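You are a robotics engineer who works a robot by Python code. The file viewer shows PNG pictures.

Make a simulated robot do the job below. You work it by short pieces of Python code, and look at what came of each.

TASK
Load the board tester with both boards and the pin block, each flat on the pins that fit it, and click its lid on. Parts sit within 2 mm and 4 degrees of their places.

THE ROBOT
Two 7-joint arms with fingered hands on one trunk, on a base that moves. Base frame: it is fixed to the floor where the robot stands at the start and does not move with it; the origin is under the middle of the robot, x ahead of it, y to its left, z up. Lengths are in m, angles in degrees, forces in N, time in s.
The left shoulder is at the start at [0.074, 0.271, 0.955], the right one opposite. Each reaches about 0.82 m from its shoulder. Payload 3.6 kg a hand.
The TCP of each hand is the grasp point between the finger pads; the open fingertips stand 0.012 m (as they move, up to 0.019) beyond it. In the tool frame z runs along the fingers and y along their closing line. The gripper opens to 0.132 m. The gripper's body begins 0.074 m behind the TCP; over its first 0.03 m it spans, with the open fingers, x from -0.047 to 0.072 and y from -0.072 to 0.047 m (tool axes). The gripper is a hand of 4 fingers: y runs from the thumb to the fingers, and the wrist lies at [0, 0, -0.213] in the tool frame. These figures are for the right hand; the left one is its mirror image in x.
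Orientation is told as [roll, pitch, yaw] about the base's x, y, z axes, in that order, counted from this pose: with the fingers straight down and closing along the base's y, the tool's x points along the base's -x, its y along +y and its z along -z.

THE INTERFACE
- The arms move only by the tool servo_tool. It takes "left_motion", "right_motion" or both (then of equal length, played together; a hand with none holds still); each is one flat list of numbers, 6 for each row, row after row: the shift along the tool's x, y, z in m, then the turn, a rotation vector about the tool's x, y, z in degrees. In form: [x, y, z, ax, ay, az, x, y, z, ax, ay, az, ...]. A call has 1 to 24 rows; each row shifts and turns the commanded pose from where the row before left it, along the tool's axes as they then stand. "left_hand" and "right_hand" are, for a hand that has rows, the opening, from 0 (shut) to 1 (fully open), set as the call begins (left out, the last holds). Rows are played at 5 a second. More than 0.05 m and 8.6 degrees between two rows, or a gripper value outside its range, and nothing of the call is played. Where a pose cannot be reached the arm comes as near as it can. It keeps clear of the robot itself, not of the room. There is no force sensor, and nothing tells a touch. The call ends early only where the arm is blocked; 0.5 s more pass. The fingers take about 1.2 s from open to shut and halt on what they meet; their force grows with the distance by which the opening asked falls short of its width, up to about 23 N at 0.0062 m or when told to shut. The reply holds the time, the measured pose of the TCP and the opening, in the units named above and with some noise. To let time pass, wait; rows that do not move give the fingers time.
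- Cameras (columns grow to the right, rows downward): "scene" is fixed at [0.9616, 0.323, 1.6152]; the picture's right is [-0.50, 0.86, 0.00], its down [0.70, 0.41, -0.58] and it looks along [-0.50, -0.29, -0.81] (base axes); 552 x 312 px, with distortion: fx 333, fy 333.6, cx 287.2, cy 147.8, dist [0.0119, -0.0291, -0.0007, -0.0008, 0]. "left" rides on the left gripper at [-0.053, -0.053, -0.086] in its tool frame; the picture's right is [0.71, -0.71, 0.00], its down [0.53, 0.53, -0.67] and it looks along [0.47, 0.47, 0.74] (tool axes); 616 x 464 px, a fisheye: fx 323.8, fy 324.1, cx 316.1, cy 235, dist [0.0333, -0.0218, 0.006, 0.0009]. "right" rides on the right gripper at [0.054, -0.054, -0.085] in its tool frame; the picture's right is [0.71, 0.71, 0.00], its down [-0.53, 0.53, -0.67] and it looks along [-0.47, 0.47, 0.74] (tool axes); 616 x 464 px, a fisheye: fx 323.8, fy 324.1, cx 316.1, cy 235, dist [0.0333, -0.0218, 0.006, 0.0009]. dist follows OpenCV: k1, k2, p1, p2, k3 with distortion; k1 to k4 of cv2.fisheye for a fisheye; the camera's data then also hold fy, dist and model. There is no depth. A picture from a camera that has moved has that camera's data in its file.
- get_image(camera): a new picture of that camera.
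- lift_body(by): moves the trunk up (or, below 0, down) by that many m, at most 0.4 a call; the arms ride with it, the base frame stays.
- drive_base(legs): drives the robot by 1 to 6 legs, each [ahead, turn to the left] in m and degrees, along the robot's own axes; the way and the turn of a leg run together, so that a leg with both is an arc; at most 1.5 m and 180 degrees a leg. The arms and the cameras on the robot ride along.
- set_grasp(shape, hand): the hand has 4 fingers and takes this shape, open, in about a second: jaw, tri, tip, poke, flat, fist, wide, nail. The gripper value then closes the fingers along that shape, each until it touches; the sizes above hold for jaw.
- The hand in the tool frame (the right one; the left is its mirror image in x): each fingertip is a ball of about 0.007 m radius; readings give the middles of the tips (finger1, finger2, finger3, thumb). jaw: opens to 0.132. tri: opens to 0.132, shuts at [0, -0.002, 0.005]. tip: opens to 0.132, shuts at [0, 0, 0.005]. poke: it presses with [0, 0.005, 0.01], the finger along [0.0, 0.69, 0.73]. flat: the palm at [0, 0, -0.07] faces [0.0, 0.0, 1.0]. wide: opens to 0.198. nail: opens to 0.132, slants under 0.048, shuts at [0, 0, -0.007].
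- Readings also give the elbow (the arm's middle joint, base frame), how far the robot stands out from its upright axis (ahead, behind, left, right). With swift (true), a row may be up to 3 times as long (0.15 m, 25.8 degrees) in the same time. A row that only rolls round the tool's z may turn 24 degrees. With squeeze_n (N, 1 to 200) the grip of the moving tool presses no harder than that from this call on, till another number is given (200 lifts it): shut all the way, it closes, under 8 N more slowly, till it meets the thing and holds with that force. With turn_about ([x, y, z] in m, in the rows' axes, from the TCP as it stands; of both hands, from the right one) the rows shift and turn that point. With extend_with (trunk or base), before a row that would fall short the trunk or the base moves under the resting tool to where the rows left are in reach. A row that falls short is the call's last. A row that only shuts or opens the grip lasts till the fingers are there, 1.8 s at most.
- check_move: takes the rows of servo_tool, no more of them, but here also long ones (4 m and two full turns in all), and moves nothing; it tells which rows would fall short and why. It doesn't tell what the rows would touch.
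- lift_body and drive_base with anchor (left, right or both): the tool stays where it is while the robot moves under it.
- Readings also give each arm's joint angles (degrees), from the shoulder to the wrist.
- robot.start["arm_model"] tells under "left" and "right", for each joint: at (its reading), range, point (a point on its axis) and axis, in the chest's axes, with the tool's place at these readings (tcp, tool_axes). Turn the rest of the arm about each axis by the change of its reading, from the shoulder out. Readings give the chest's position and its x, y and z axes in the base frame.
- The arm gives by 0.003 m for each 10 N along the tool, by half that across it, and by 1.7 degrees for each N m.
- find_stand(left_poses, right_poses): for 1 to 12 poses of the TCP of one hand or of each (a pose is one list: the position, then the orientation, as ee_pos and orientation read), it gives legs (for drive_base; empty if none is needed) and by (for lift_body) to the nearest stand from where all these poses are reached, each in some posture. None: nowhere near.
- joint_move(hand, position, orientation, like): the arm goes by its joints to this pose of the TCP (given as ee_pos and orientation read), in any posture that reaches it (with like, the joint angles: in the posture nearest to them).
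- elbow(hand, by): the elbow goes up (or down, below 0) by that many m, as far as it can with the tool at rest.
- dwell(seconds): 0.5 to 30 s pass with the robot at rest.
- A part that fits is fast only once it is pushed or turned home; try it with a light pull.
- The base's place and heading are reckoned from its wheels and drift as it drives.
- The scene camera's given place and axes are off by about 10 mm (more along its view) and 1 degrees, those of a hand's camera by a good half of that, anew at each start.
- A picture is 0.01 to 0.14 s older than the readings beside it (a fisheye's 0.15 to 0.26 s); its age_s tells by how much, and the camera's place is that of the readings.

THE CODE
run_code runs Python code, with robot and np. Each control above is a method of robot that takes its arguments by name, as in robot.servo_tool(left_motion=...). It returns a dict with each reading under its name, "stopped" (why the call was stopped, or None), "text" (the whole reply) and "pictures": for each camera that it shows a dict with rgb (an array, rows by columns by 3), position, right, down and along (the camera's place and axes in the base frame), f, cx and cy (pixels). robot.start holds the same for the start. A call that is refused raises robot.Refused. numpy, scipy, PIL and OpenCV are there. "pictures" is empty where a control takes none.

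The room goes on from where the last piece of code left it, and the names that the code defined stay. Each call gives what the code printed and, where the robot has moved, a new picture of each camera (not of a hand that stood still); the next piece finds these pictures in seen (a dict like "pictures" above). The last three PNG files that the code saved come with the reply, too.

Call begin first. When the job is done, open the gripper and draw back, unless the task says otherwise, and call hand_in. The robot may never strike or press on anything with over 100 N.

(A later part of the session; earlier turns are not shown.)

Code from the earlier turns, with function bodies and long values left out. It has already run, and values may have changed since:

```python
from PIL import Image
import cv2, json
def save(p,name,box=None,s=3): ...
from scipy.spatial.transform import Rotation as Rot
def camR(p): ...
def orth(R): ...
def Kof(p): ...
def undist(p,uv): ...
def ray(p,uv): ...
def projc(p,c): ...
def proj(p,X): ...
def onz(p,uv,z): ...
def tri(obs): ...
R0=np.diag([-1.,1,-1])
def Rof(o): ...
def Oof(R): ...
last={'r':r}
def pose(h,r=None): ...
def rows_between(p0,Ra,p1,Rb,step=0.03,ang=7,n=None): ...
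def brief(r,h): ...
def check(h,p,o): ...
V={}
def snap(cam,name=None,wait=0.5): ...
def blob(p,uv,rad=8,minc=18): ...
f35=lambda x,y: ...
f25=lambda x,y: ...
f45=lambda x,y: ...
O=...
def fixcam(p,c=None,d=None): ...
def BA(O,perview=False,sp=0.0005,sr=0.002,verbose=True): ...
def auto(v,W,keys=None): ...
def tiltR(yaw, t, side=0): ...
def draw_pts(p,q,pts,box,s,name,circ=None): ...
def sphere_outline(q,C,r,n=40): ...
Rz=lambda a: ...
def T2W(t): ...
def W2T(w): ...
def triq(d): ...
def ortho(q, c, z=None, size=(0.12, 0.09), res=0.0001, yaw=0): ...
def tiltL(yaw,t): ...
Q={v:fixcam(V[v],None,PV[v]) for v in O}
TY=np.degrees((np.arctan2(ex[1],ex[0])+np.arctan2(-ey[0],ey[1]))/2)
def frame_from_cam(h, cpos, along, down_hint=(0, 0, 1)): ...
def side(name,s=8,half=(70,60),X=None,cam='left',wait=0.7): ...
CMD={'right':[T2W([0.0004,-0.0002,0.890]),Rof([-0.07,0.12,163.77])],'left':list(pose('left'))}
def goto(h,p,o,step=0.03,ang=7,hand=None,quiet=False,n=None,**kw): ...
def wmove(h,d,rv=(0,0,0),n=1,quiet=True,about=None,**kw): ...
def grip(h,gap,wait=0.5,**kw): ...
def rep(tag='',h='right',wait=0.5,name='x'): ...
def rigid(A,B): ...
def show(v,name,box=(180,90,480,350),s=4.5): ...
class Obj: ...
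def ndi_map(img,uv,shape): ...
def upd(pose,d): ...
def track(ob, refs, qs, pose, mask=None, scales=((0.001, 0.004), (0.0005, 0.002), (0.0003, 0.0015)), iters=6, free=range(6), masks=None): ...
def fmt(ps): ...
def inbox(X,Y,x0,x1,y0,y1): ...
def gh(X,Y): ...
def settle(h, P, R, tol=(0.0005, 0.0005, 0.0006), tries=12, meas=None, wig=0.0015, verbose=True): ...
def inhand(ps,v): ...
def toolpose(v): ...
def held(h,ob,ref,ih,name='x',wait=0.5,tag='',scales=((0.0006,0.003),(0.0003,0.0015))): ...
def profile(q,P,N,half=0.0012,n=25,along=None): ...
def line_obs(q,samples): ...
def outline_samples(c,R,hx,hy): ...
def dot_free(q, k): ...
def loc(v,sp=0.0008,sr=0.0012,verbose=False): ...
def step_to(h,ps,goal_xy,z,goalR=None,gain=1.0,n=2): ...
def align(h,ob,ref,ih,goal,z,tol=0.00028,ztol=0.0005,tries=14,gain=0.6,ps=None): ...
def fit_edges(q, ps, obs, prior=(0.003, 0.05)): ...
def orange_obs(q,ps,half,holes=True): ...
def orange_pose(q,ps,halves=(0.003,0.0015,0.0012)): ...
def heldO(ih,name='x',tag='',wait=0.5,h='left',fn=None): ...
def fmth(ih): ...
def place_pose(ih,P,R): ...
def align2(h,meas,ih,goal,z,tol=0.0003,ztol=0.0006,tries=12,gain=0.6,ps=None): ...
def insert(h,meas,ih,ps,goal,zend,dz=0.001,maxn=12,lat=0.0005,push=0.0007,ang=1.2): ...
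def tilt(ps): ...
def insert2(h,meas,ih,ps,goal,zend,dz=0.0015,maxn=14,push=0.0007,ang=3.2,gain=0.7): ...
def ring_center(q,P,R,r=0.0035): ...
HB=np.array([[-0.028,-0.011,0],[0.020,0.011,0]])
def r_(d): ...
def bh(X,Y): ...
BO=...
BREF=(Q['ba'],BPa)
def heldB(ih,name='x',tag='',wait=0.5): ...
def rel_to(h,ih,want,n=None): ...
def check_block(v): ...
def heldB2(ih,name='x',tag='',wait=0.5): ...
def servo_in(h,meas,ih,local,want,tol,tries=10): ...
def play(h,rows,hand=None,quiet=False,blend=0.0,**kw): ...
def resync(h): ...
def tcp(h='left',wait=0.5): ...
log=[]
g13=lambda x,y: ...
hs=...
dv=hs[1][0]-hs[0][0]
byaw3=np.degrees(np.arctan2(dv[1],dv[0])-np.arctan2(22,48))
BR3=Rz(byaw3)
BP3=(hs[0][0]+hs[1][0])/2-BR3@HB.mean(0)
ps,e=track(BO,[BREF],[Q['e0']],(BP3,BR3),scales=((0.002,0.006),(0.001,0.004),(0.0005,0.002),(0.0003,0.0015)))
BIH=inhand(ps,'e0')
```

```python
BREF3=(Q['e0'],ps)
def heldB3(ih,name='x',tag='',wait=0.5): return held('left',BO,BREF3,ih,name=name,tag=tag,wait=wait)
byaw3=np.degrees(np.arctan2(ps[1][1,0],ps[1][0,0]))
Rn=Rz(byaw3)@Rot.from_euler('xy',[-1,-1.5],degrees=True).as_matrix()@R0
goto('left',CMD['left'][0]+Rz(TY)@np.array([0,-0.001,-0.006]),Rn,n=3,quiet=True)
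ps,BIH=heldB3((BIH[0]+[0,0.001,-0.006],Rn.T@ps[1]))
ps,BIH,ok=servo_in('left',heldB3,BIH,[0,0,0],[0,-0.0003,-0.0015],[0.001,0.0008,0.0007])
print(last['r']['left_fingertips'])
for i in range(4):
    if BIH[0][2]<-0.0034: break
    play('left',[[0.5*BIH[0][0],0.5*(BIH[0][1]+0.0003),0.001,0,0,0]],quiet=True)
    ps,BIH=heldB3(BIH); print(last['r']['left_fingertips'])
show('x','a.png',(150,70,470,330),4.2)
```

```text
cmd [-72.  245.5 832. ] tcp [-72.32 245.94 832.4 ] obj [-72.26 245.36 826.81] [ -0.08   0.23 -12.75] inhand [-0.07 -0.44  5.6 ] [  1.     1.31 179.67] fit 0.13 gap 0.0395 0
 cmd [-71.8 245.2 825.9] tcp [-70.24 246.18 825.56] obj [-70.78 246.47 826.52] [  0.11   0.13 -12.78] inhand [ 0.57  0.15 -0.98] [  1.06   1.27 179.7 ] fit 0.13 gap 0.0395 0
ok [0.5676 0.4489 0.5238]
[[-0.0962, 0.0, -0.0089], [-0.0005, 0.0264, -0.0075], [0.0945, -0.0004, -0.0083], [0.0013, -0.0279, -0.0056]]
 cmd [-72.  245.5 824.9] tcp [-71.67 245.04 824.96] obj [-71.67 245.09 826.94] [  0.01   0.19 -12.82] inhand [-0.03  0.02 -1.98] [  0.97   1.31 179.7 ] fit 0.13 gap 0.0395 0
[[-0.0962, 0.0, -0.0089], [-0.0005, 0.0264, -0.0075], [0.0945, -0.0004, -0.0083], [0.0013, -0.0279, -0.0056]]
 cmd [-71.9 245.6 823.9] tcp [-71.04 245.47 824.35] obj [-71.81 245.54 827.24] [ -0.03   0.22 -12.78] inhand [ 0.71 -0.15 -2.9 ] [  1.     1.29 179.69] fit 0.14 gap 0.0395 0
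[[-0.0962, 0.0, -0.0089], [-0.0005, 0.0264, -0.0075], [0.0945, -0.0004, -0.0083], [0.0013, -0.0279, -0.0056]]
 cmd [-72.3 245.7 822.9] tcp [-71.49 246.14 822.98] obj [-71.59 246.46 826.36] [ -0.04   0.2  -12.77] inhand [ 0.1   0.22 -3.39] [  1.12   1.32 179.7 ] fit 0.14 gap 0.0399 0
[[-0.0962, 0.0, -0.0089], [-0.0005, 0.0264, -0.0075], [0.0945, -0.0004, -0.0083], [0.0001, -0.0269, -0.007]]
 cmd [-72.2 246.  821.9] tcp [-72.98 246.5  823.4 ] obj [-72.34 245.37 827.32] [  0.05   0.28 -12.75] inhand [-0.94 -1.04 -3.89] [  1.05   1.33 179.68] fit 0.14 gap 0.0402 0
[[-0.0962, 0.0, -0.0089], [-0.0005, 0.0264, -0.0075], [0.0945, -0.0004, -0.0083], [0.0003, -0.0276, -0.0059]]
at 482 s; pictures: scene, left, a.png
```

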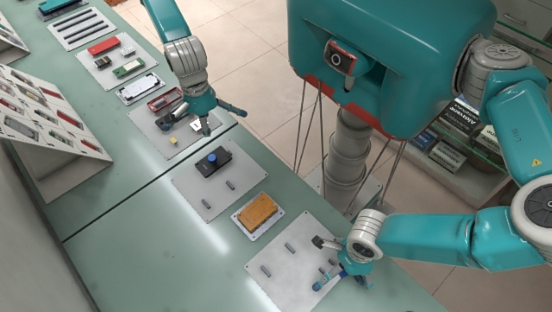

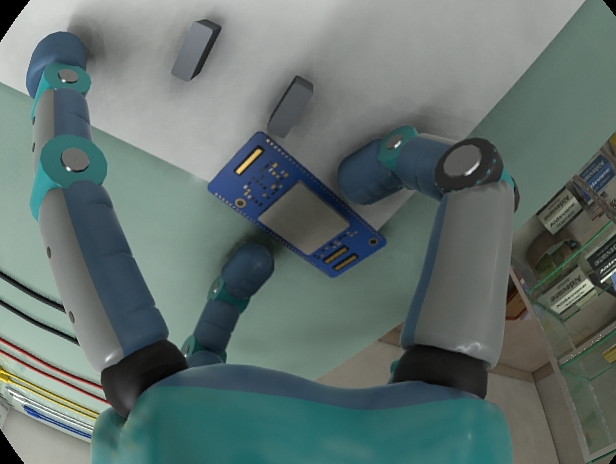

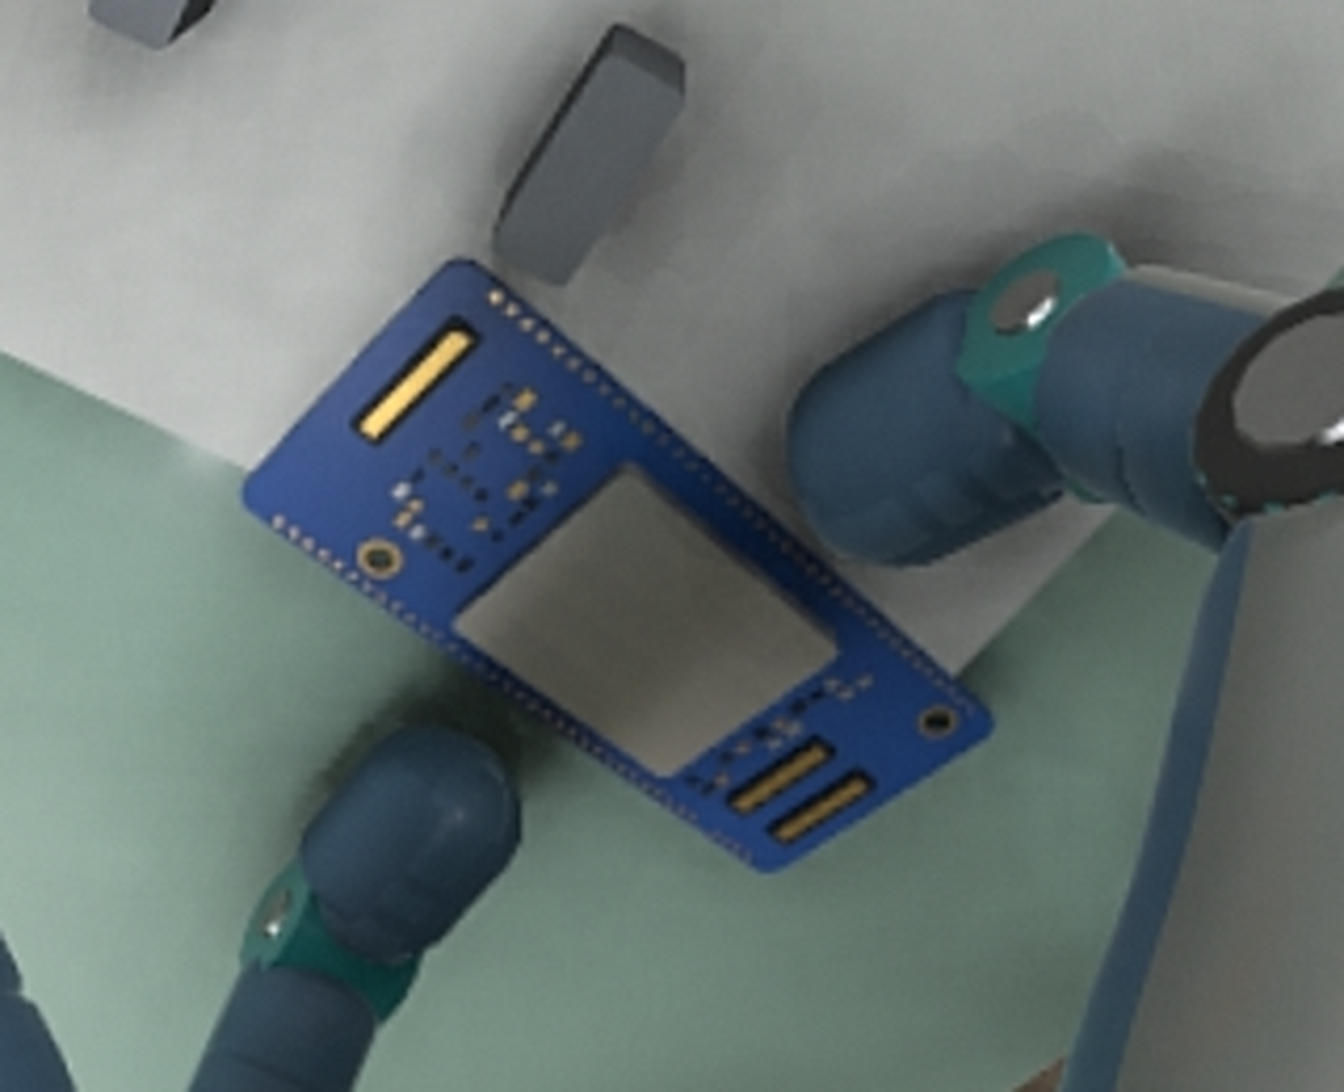

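```python
grip('left',0,squeeze_n=5,wait=1.0)
ps,BIH=heldB3(BIH)
show('x','a.png',(150,70,470,330),4.2)
```

```text
gap 0.0244 [[-0.088, 0.0008, -0.002], [-0.0004, 0.0177, -0.0077], [0.0883, -0.0005, -0.0034], [-0.0006, -0.0205, -0.0072]]
 cmd [-72.2 246.  821.9] tcp [-71.83 246.5  826.17] obj [-71.4  245.08 830.11] [ -1.31  -0.72 -12.6 ] inhand [-0.81 -1.38 -3.89] [  -0.09    0.47 -179.98] fit 0.17 gap 0.0244 0
at 485 s; pictures: scene, left, a.png
```

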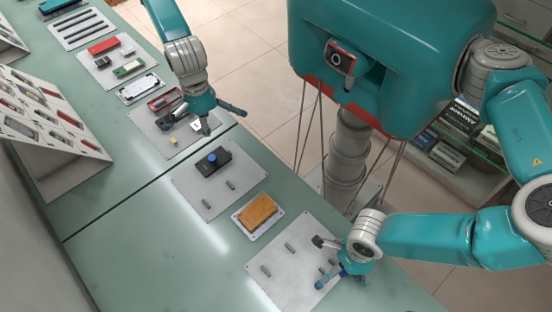

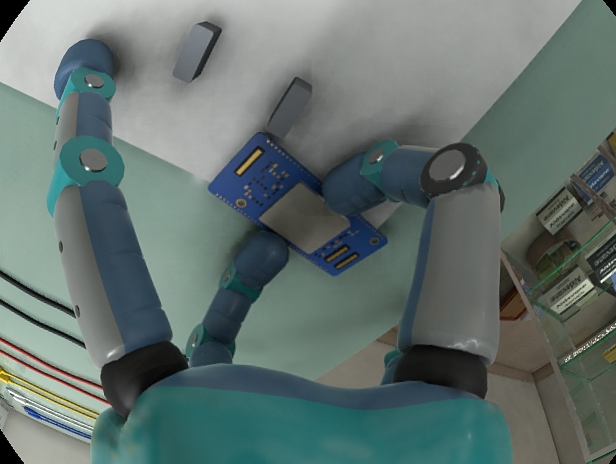

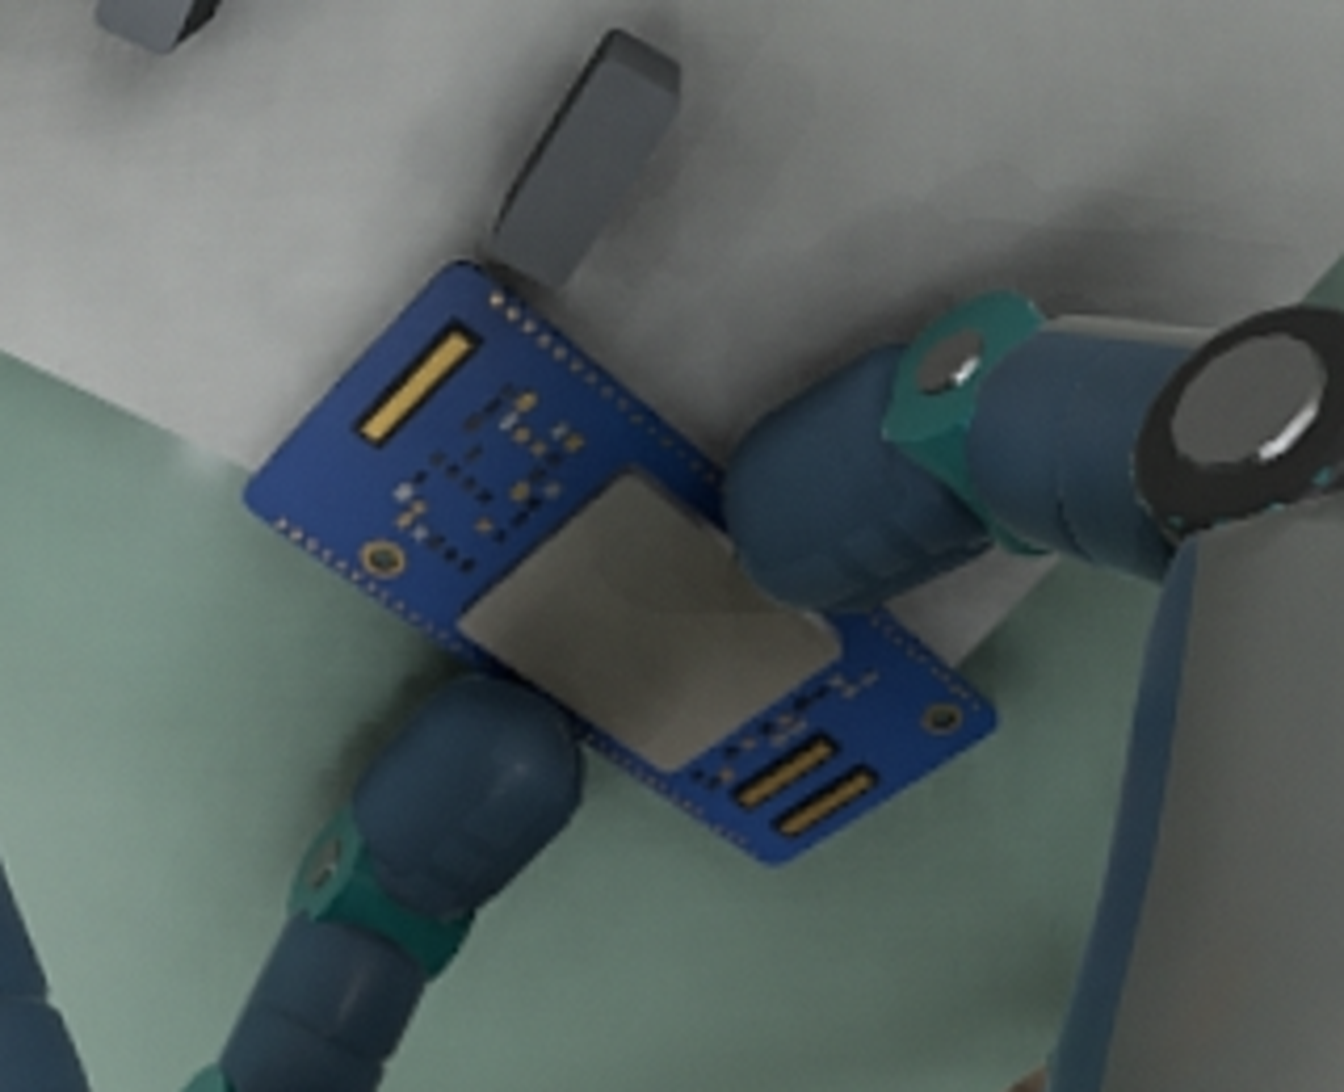

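```python
def safe(ih,tag=''):
    ps,ih2=heldB3(ih,tag=tag)
    if last['r']['left_finger_gap']<0.021 or np.linalg.norm(ih2[0]-ih[0])>0.0012: raise RuntimeError('hold changed')
    return ps,ih2
wmove('left',[0,0.001,0.006],n=4); ps,BIH=safe(BIH)
wmove('left',[0,0,0.008],n=4); ps,BIH=safe(BIH)
wmove('left',[0,0,0.006],n=3); ps,BIH=safe(BIH)
print(last['r']['left_fingertips'])
show('x','a.png',(150,70,470,330),4.2)
```

```text
cmd [-72.2 247.  827.9] tcp [-71.02 247.55 827.81] obj [-70.26 244.85 831.2 ] [ -3.46   4.23 -11.76] inhand [-1.4  -2.55 -3.31] [  -2.22    5.48 -179.22] fit 0.60 gap 0.0124 0
Traceback (most recent call last):
  File "code76", line 6, in <module>
    wmove('left',[0,0.001,0.006],n=4); ps,BIH=safe(BIH)
                                              ~~~~^^^^^
  File "code76", line 4, in safe
    if last['r']['left_finger_gap']<0.021 or np.linalg.norm(ih2[0]-ih[0])>0.0012: raise RuntimeError('hold changed')
                                                                                  ^^^^^^^^^^^^^^^^^^^^^^^^^^^^^^^^^^
RuntimeError: hold changed
at 488 s; pictures: scene, left
```

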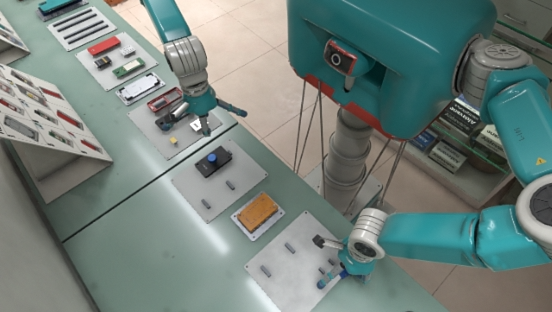

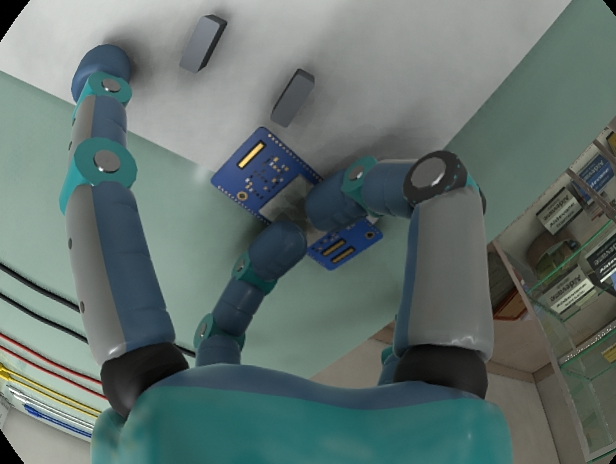

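```python
snap('left','x',1.0); loc('x'); print(last['r']['left_finger_gap'],last['r']['left_fingertips'])
m=(np.abs(BO.X)>0.015)&((BO.X>0)|(BO.Y>-0.006))
ps,e=track(BO,[BREF3],[Q['x']],BREF3[1],mask=m,scales=((0.002,0.006),(0.001,0.004),(0.0005,0.002),(0.0003,0.0015))); print(fmt(ps),e,fmth(inhand(ps,'x')),fmt(toolpose('x')))
show('x','a.png',(150,70,470,330),4.2)
```

```text
0.0007 [[-0.083, 0.0006, -0.0001], [0.0001, 0.003, -0.0087], [0.0842, 0.0001, 0.0007], [-0.0001, -0.0069, -0.0083]]
[-70.42 247.27 826.52] [  0.05   0.23 -13.32] 0.21162991225719452 inhand [-0.64 -0.12  1.31] [  1.25   1.51 179.12] [-71.04 247.55 827.82] [-178.78    1.26  167.59]
at 489 s; pictures: scene, left, a.png
```

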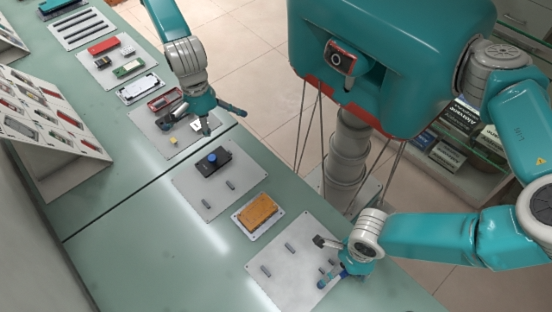

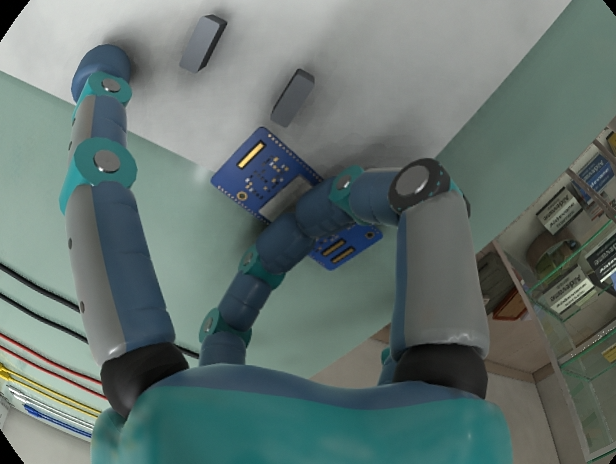

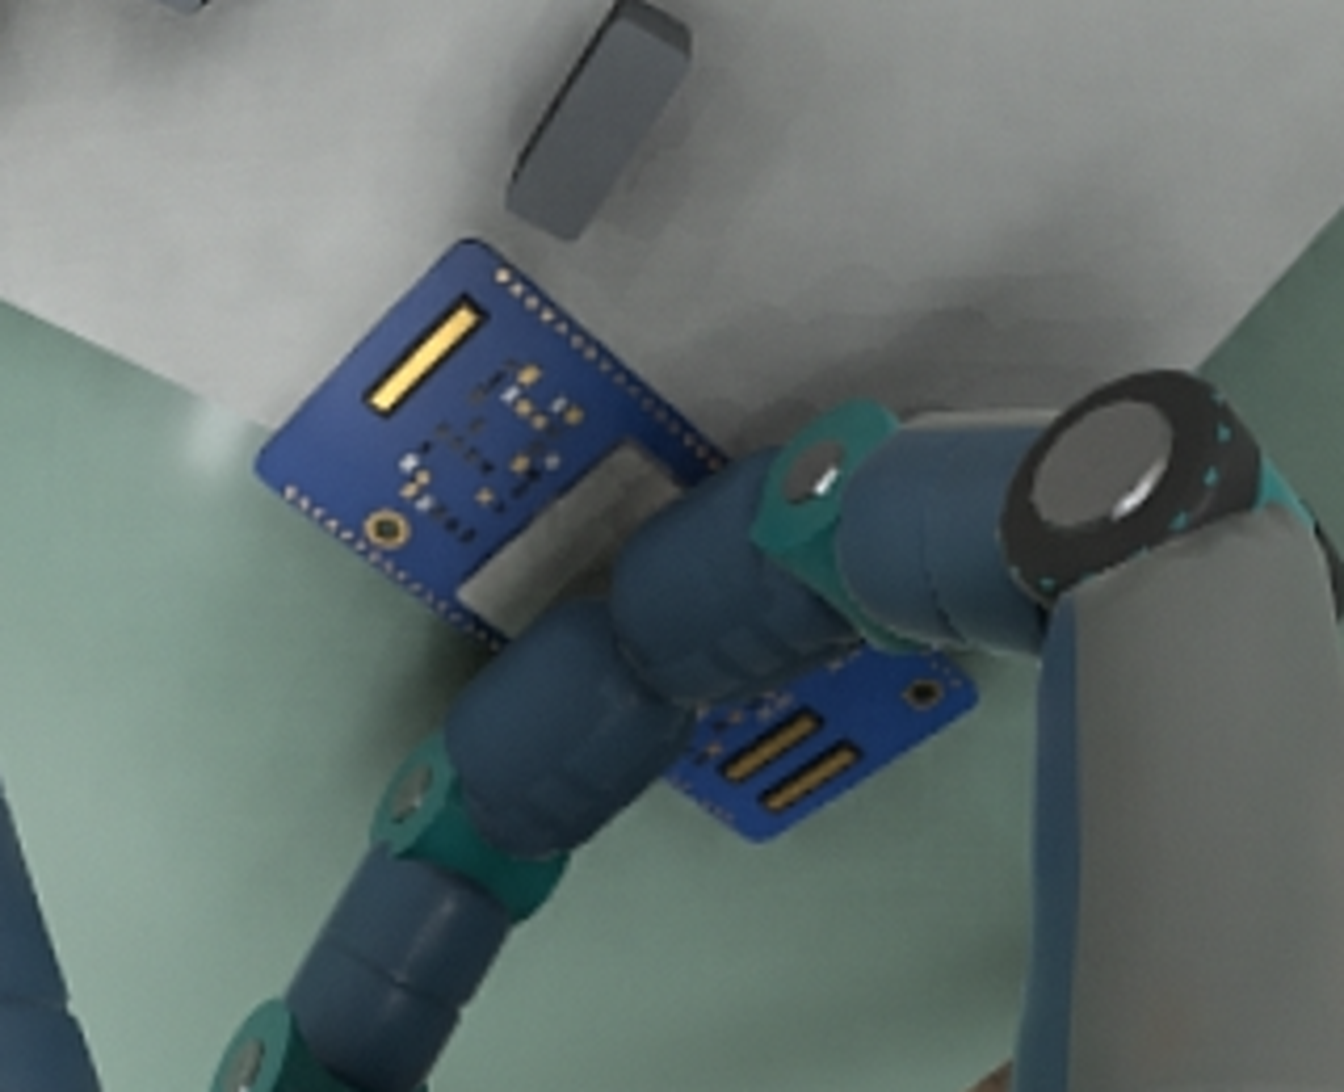

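```python
wmove('left',[0,0,0.008],n=3)
grip('left',0.040)
snap('left','x'); loc('x'); ps,e=track(BO,[BREF3],[Q['x']],ps); BIH=inhand(ps,'x'); print(fmt(ps),e,fmth(BIH))
ps,BIH,ok=servo_in('left',heldB3,BIH,[0,0,0],[0,0.001,-0.0012],[0.001,0.0008,0.0008])
for i in range(5):
    if BIH[0][2]<-0.0037: break
    play('left',[[0.4*BIH[0][0],0.4*(BIH[0][1]-0.001),0.001,0,0,0]],quiet=True)
    ps,BIH=heldB3(BIH)
print(last['r']['left_fingertips'])
grip('left',0,squeeze_n=1.5,wait=1.5)
ps,BIH=heldB3(BIH)
show('x','a.png',(150,70,470,330),4.2)
```

```text
gap 0.0395 [[-0.0927, 0.0007, -0.0058], [-0.0002, 0.0269, -0.0055], [0.0961, 0.0, -0.0093], [0.0, -0.0252, -0.0071]]
[-71.21 247.37 827.28] [ -0.17   0.13 -13.46] 0.14210690557956696 inhand [-1.16 -0.05  9.04] [  1.13   1.45 179.1 ]
 cmd [-71.1 245.5 826.7] tcp [-71.13 247.01 827.58] obj [-72.02 248.1  827.5 ] [ -0.     0.09 -13.51] inhand [1.11 0.87 0.04] [  1.27   1.45 179.11] fit 0.13 gap 0.0395 0
 cmd [-71.9 245.6 825.8] tcp [-71.92 245.87 827.09] obj [-71.27 247.48 828.19] [ -0.01   0.19 -13.33] inhand [-0.3   1.69 -1.14] [  1.28   1.5  179.12] fit 0.13 gap 0.0395 0
ok [-0.3048  0.6865  0.0639]
 cmd [-71.7 245.8 824.8] tcp [-71.75 246.05 825.72] obj [-71.91 246.87 827.53] [  0.05   0.13 -13.49] inhand [ 0.3   0.72 -1.83] [  1.26   1.5  179.11] fit 0.13 gap 0.0395 0
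 cmd [-71.8 245.7 823.8] tcp [-71.57 245.92 824.99] obj [-71.82 247.43 827.71] [ -0.06   0.12 -13.5 ] inhand [ 0.51  1.36 -2.76] [  1.24   1.44 179.07] fit 0.14 gap 0.0395 0
 cmd [-71.9 245.8 822.8] tcp [-73.31 246.27 823.02] obj [-72.82 247.84 826.58] [  0.08   0.22 -13.39] inhand [-0.23  1.56 -3.59] [  1.29   1.48 179.13] fit 0.14 gap 0.0395 0
 cmd [-71.8 246.  821.8] tcp [-72.38 245.47 824.06] obj [-72.56 247.19 828.36] [ -0.04   0.21 -13.4 ] inhand [ 0.45  1.54 -4.34] [  1.38   1.55 179.14] fit 0.14 gap 0.0397 0
[[-0.0927, 0.0007, -0.0058], [-0.0002, 0.0269, -0.0055], [0.0961, 0.0, -0.0093], [0.0, -0.0252, -0.0071]]
gap 0.0261 [[-0.0914, -0.0008, -0.0063], [0.0002, 0.0194, -0.008], [0.0919, -0.0007, -0.0056], [-0.0005, -0.0195, -0.0065]]
 cmd [-71.8 246.  821.8] tcp [-72.43 245.5  824.21] obj [-73.2  244.82 828.33] [ -1.26  -0.08 -12.9 ] inhand [ 0.52 -0.93 -4.12] [  0.13   1.24 179.59] fit 0.15 gap 0.0261 0
at 502 s; pictures: scene, left, a.png
```

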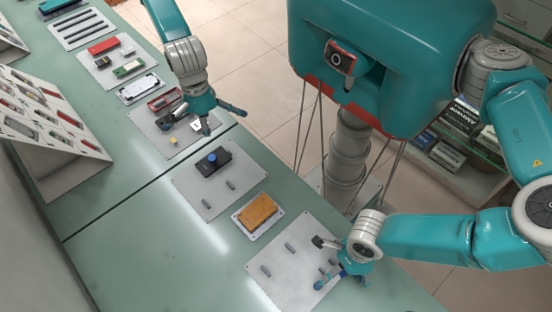

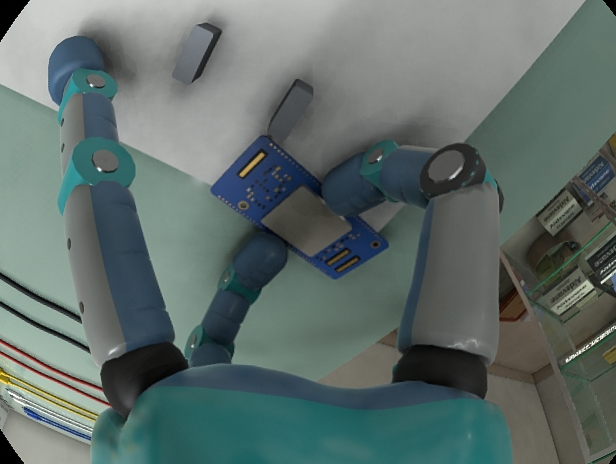

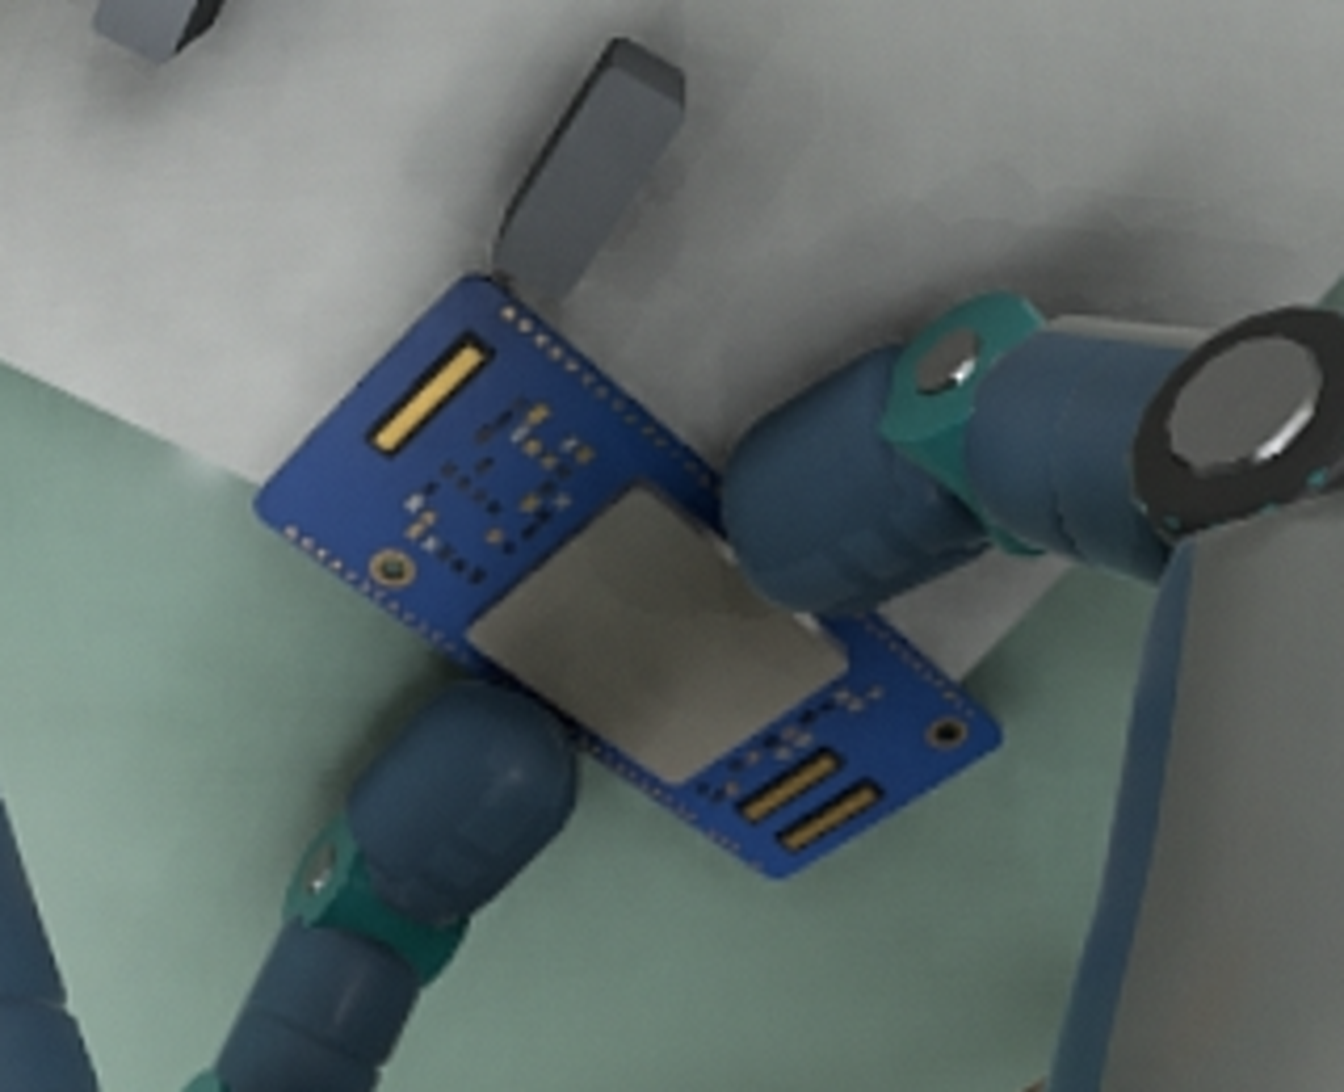

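```python
import inspect
ps,ih=heldB3(BIH,name='bb0',tag='now')
print(last['r']['left_fingertips'], last['r']['left_ee_pos'] if 'left_ee_pos' in last['r'] else list(last['r'].keys()))
save(V['bb0'],'a.png',(120,60,520,400),2.5)
snap('scene','sc',0); save(V['sc'],'b.png',(0,0,552,312),2)
```

```text
now cmd [-71.8 246.  821.8] tcp [-72.43 245.5  824.21] obj [-73.2  244.81 828.34] [ -1.24  -0.08 -12.9 ] inhand [ 0.51 -0.95 -4.13] [  0.15   1.23 179.6 ] fit 0.15 gap 0.0261 0
[[-0.0914, -0.0008, -0.0063], [0.0002, 0.0194, -0.008], [0.0919, -0.0007, -0.0056], [-0.0005, -0.0195, -0.0065]] [0.6801, 0.3526, 0.8228]
at 503 s; pictures: scene, a.png, b.png
```

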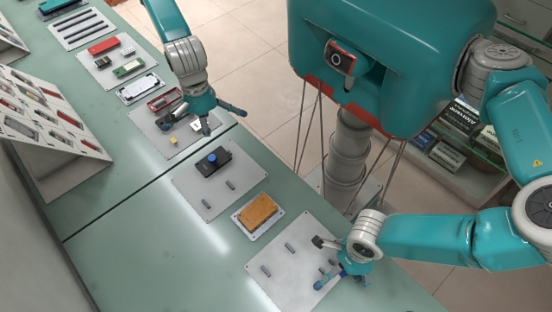

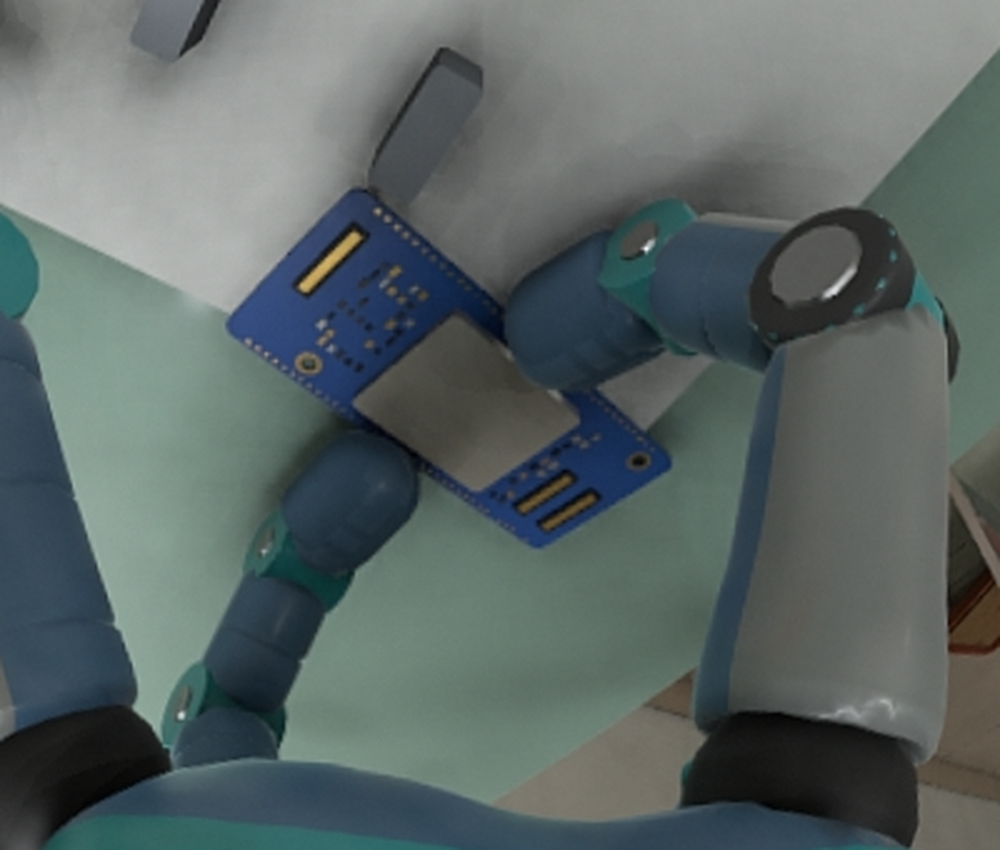

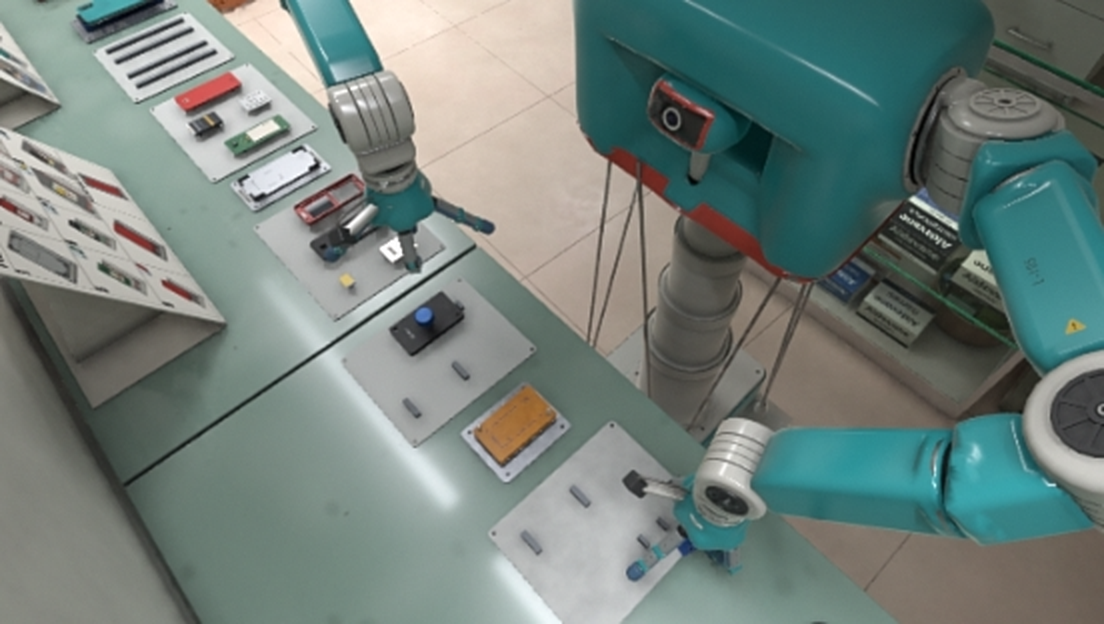

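```python
ih=BIH
wmove('left',[-0.0003,0.0007,0.002],n=2); ps,ih=safe(ih,'l1')
wmove('left',[0,0.0007,0.002],n=2); ps,ih=safe(ih,'l2')
wmove('left',[0,0,0.002],n=2); ps,ih=safe(ih,'l3')
print(last['r']['left_fingertips'])
save(V['x'],'a.png',(120,60,520,400),2.5)
```

```text
l1 cmd [-72.1 246.7 823.8] tcp [-73.11 247.94 824.16] obj [-74.01 246.72 827.9 ] [  0.59  -0.88 -12.85] inhand [ 0.52 -1.47 -3.72] [  1.86   0.5  179.67] fit 0.15 gap 0.025 0
l2 cmd [-72.1 247.4 825.8] tcp [-70.75 247.37 825.62] obj [-71.5  246.62 829.49] [ -2.08  -1.01 -12.86] inhand [ 0.48 -0.98 -3.86] [ -0.89   0.27 179.63] fit 0.18 gap 0.025 0
l3 cmd [-72.1 247.4 827.8] tcp [-72.52 248.78 827.91] obj [-73.28 247.95 831.8 ] [ -2.06  -1.06 -12.88] inhand [ 0.47 -1.07 -3.88] [ -0.78   0.25 179.64] fit 0.19 gap 0.025 0
[[-0.0915, -0.0001, -0.0047], [0.0005, 0.0185, -0.0077], [0.0906, 0.0001, -0.0055], [-0.0005, -0.0195, -0.0065]]
at 507 s; pictures: scene, left, a.png
```

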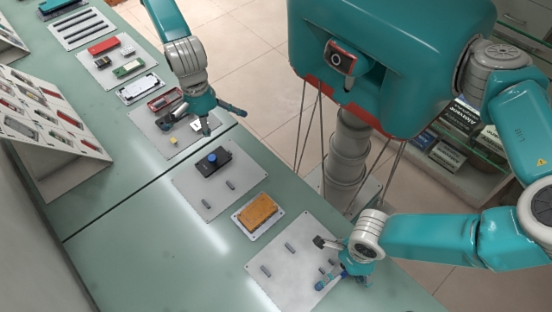

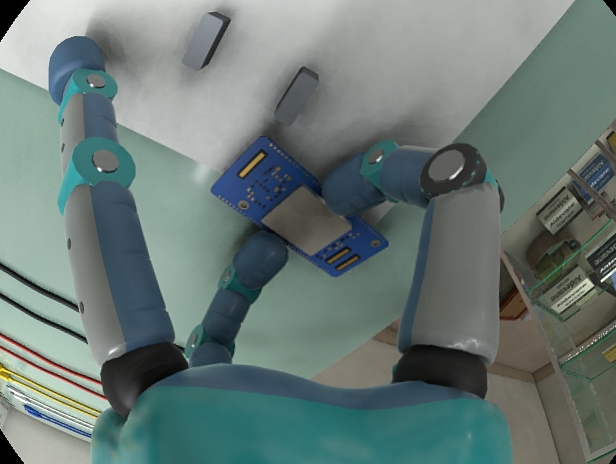

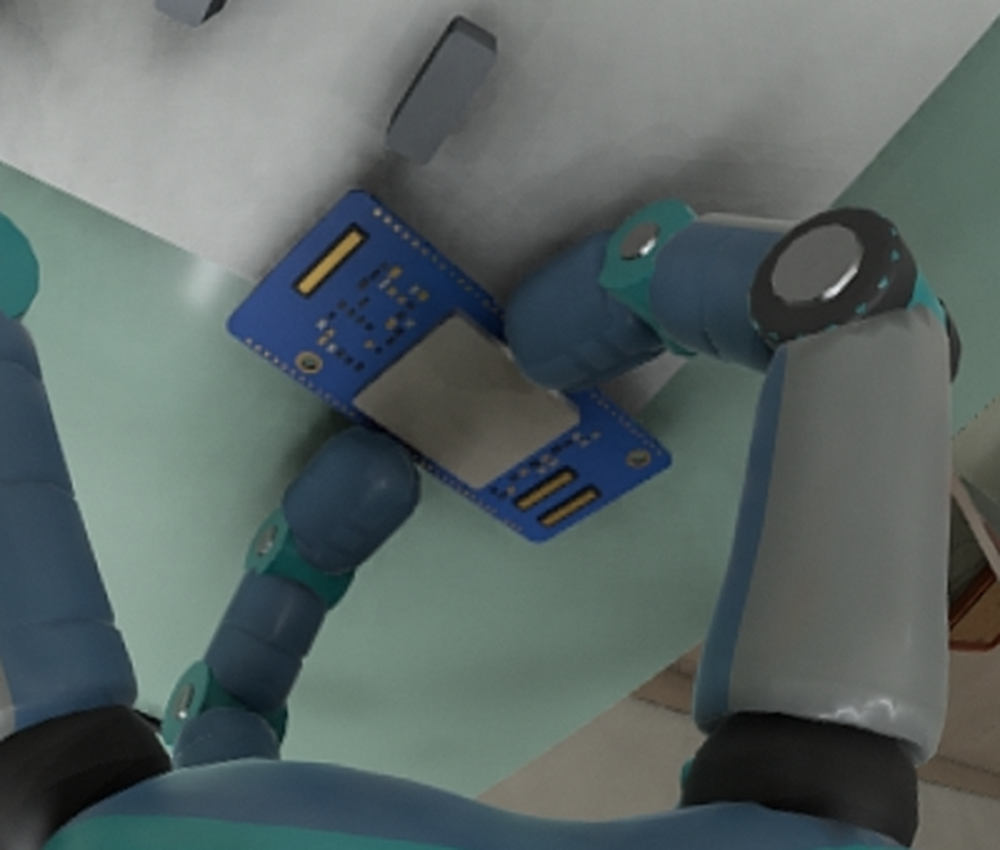

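```python
robot.dwell(seconds=3); ps,ih=safe(ih,'w0')
wmove('left',[0.0,0.003,0.001],n=1); ps,ih=safe(ih,'w1')
wmove('left',[0.0,-0.003,0.0],n=1); ps,ih=safe(ih,'w2')
wmove('left',[0.0,0.0,0.003],n=1); ps,ih=safe(ih,'w3')
wmove('left',[0.0,0.0,-0.002],n=1); ps,ih=safe(ih,'w4')
robot.dwell(seconds=5); ps,ih=safe(ih,'w5')
print(last['r']['left_fingertips'])
```

```text
w0 cmd [-72.1 247.4 827.8] tcp [-72.52 248.78 827.81] obj [-73.28 247.96 831.68] [ -2.04  -1.03 -12.87] inhand [ 0.48 -1.05 -3.86] [ -0.76   0.27 179.66] fit 0.19 gap 0.025 0
w1 cmd [-72.1 250.4 828.8] tcp [-71.72 251.25 828.53] obj [-72.48 250.41 832.41] [ -1.99  -0.98 -12.88] inhand [ 0.47 -1.06 -3.87] [ -0.77   0.26 179.65] fit 0.19 gap 0.025 0
w2 cmd [-72.1 247.4 828.8] tcp [-71.42 248.29 829.92] obj [-72.18 247.46 833.81] [ -2.07  -1.01 -12.94] inhand [ 0.47 -1.07 -3.88] [ -0.76   0.26 179.64] fit 0.20 gap 0.025 0
w3 cmd [-72.1 247.4 831.8] tcp [-71.3  249.61 832.5 ] obj [-72.07 248.8  836.34] [ -1.95  -1.02 -12.88] inhand [ 0.49 -1.04 -3.83] [ -0.77   0.29 179.67] fit 0.20 gap 0.025 0
w4 cmd [-72.1 247.4 829.8] tcp [-70.87 248.96 829.98] obj [-71.64 248.13 833.85] [ -1.99  -1.03 -12.86] inhand [ 0.48 -1.06 -3.86] [ -0.77   0.26 179.67] fit 0.20 gap 0.025 0
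w5 cmd [-72.1 247.4 829.8] tcp [-70.78 248.98 829.98] obj [-71.54 248.15 833.85] [ -1.98  -1.03 -12.85] inhand [ 0.48 -1.06 -3.86] [ -0.76   0.26 179.67] fit 0.19 gap 0.025 0
[[-0.0915, -0.0001, -0.0047], [0.0005, 0.0185, -0.0077], [0.0906, 0.0001, -0.0055], [-0.0005, -0.0195, -0.0065]]
at 520 s; pictures: scene
```

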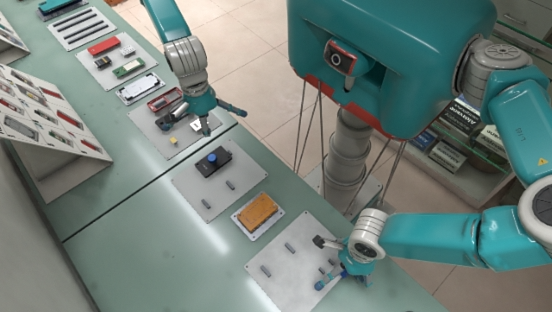

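```python
wmove('left',[0,0,0.006],n=3); ps,ih=safe(ih,'c0')
wmove('left',[0,0,0.007],n=3); ps,ih=safe(ih,'c1')
# level & turn the board
Pg,Rg=place_pose(ih,T2W([-0.060,0.235,0.847]),Rz(TY))
P,R=toolpose('x'); dR=Rz(TY)@ps[1].T
print(np.degrees(Rot.from_matrix(dR).as_rotvec()))
Rc=dR@CMD['left'][1]
goto('left',T2W([-0.060,0.235,0.8435]),Rc,n=8,quiet=True); ps,ih=safe(ih,'c2')
goto('left',T2W([-0.040,0.170,0.8435]),Rc,n=14,quiet=True); ps,ih=safe(ih,'c3')
```

```text
c0 cmd [-72.1 247.4 835.8] tcp [-71.16 247.62 835.76] obj [-71.94 246.81 839.62] [ -2.14  -1.14 -12.76] inhand [ 0.49 -1.05 -3.84] [ -0.8    0.26 179.67] fit 0.19 gap 0.025 0
c1 cmd [-72.1 247.4 842.8] tcp [-71.25 247.82 842.71] obj [-72.02 247.01 846.54] [ -2.    -1.   -12.79] inhand [ 0.5  -1.04 -3.82] [ -0.8    0.28 179.68] fit 0.19 gap 0.025 0
[ 2.2379  0.1427 12.8023]
c2 cmd [-60.  235.  843.5] tcp [-59.5  235.89 844.37] obj [-59.99 234.79 848.21] [-0.03  0.02 -0.36] inhand [ 0.48 -1.05 -3.86] [ -0.88   0.21 179.7 ] fit 0.21 gap 0.025 1
c3 cmd [-40.  170.  843.5] tcp [-41.46 171.85 843.24] obj [-41.93 170.73 847.09] [ 0.11 -0.03 -0.32] inhand [ 0.46 -1.06 -3.87] [ -0.8    0.13 179.71] fit 0.24 gap 0.025 2
at 529 s; pictures: scene, left
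```

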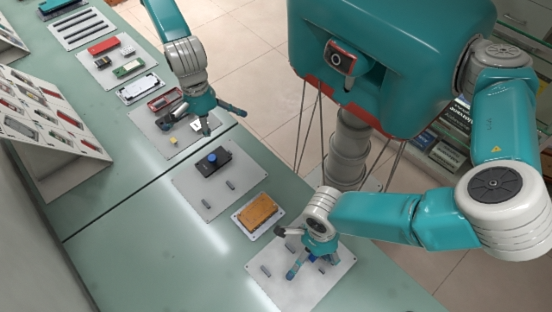

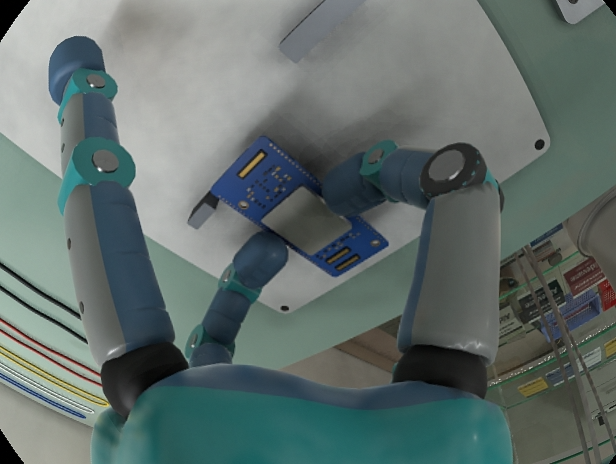

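```python
goto('left',T2W([-0.015,0.110,0.848]),Rc,n=12,quiet=True); ps,ih=safe(ih,'c4')
goto('left',T2W([-0.005,0.085,0.867]),Rc,n=8,quiet=True); ps,ih=safe(ih,'c5')
goto('left',T2W([0.0,0.001,0.867]),Rc,n=16,quiet=True); ps,ih=safe(ih,'c6')
save(V['x'],'a.png',(150,60,480,360),3.5)
print(last['r']['left_joints'] if 'left_joints' in last['r'] else [k for k in last['r']])
```

```text
c4 cmd [-15. 110. 848.] tcp [-14.81 110.43 847.87] obj [-15.26 109.29 851.73] [ 0.01 -0.03 -0.34] inhand [ 0.45 -1.07 -3.87] [ -0.88   0.11 179.7 ] fit 0.23 gap 0.025 3
c5 cmd [ -5.  85. 867.] tcp [ -4.7   85.8  868.31] obj [ -5.19  84.7  872.12] [-0.01  0.01 -0.34] inhand [ 0.48 -1.04 -3.82] [ -0.86   0.14 179.75] fit 0.22 gap 0.025 2
c6 cmd [ -0.   1. 867.] tcp [  0.89   3.25 866.85] obj [  0.39   2.22 870.58] [-0.1   0.23 -0.2 ] inhand [ 0.5  -0.98 -3.75] [ -0.97   0.29 179.85] fit 0.24 gap 0.025 4
['stopped', 'text', 'time', 'left_ee_pos', 'left_orientation', 'left_finger_gap', 'left_shape', 'left_fingertips', 'left_joint angles', 'left_elbow', 'right_ee_pos', 'right_orientation', 'right_finger_gap', 'right_shape', 'right_fingertips', 'right_joint angles', 'right_elbow', 'trunk travel left (down, up)', 'robot x, y, heading', 'stands out', 'chest position', 'chest axes', 'pictures']
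at 539 s; pictures: scene, left, a.png
```

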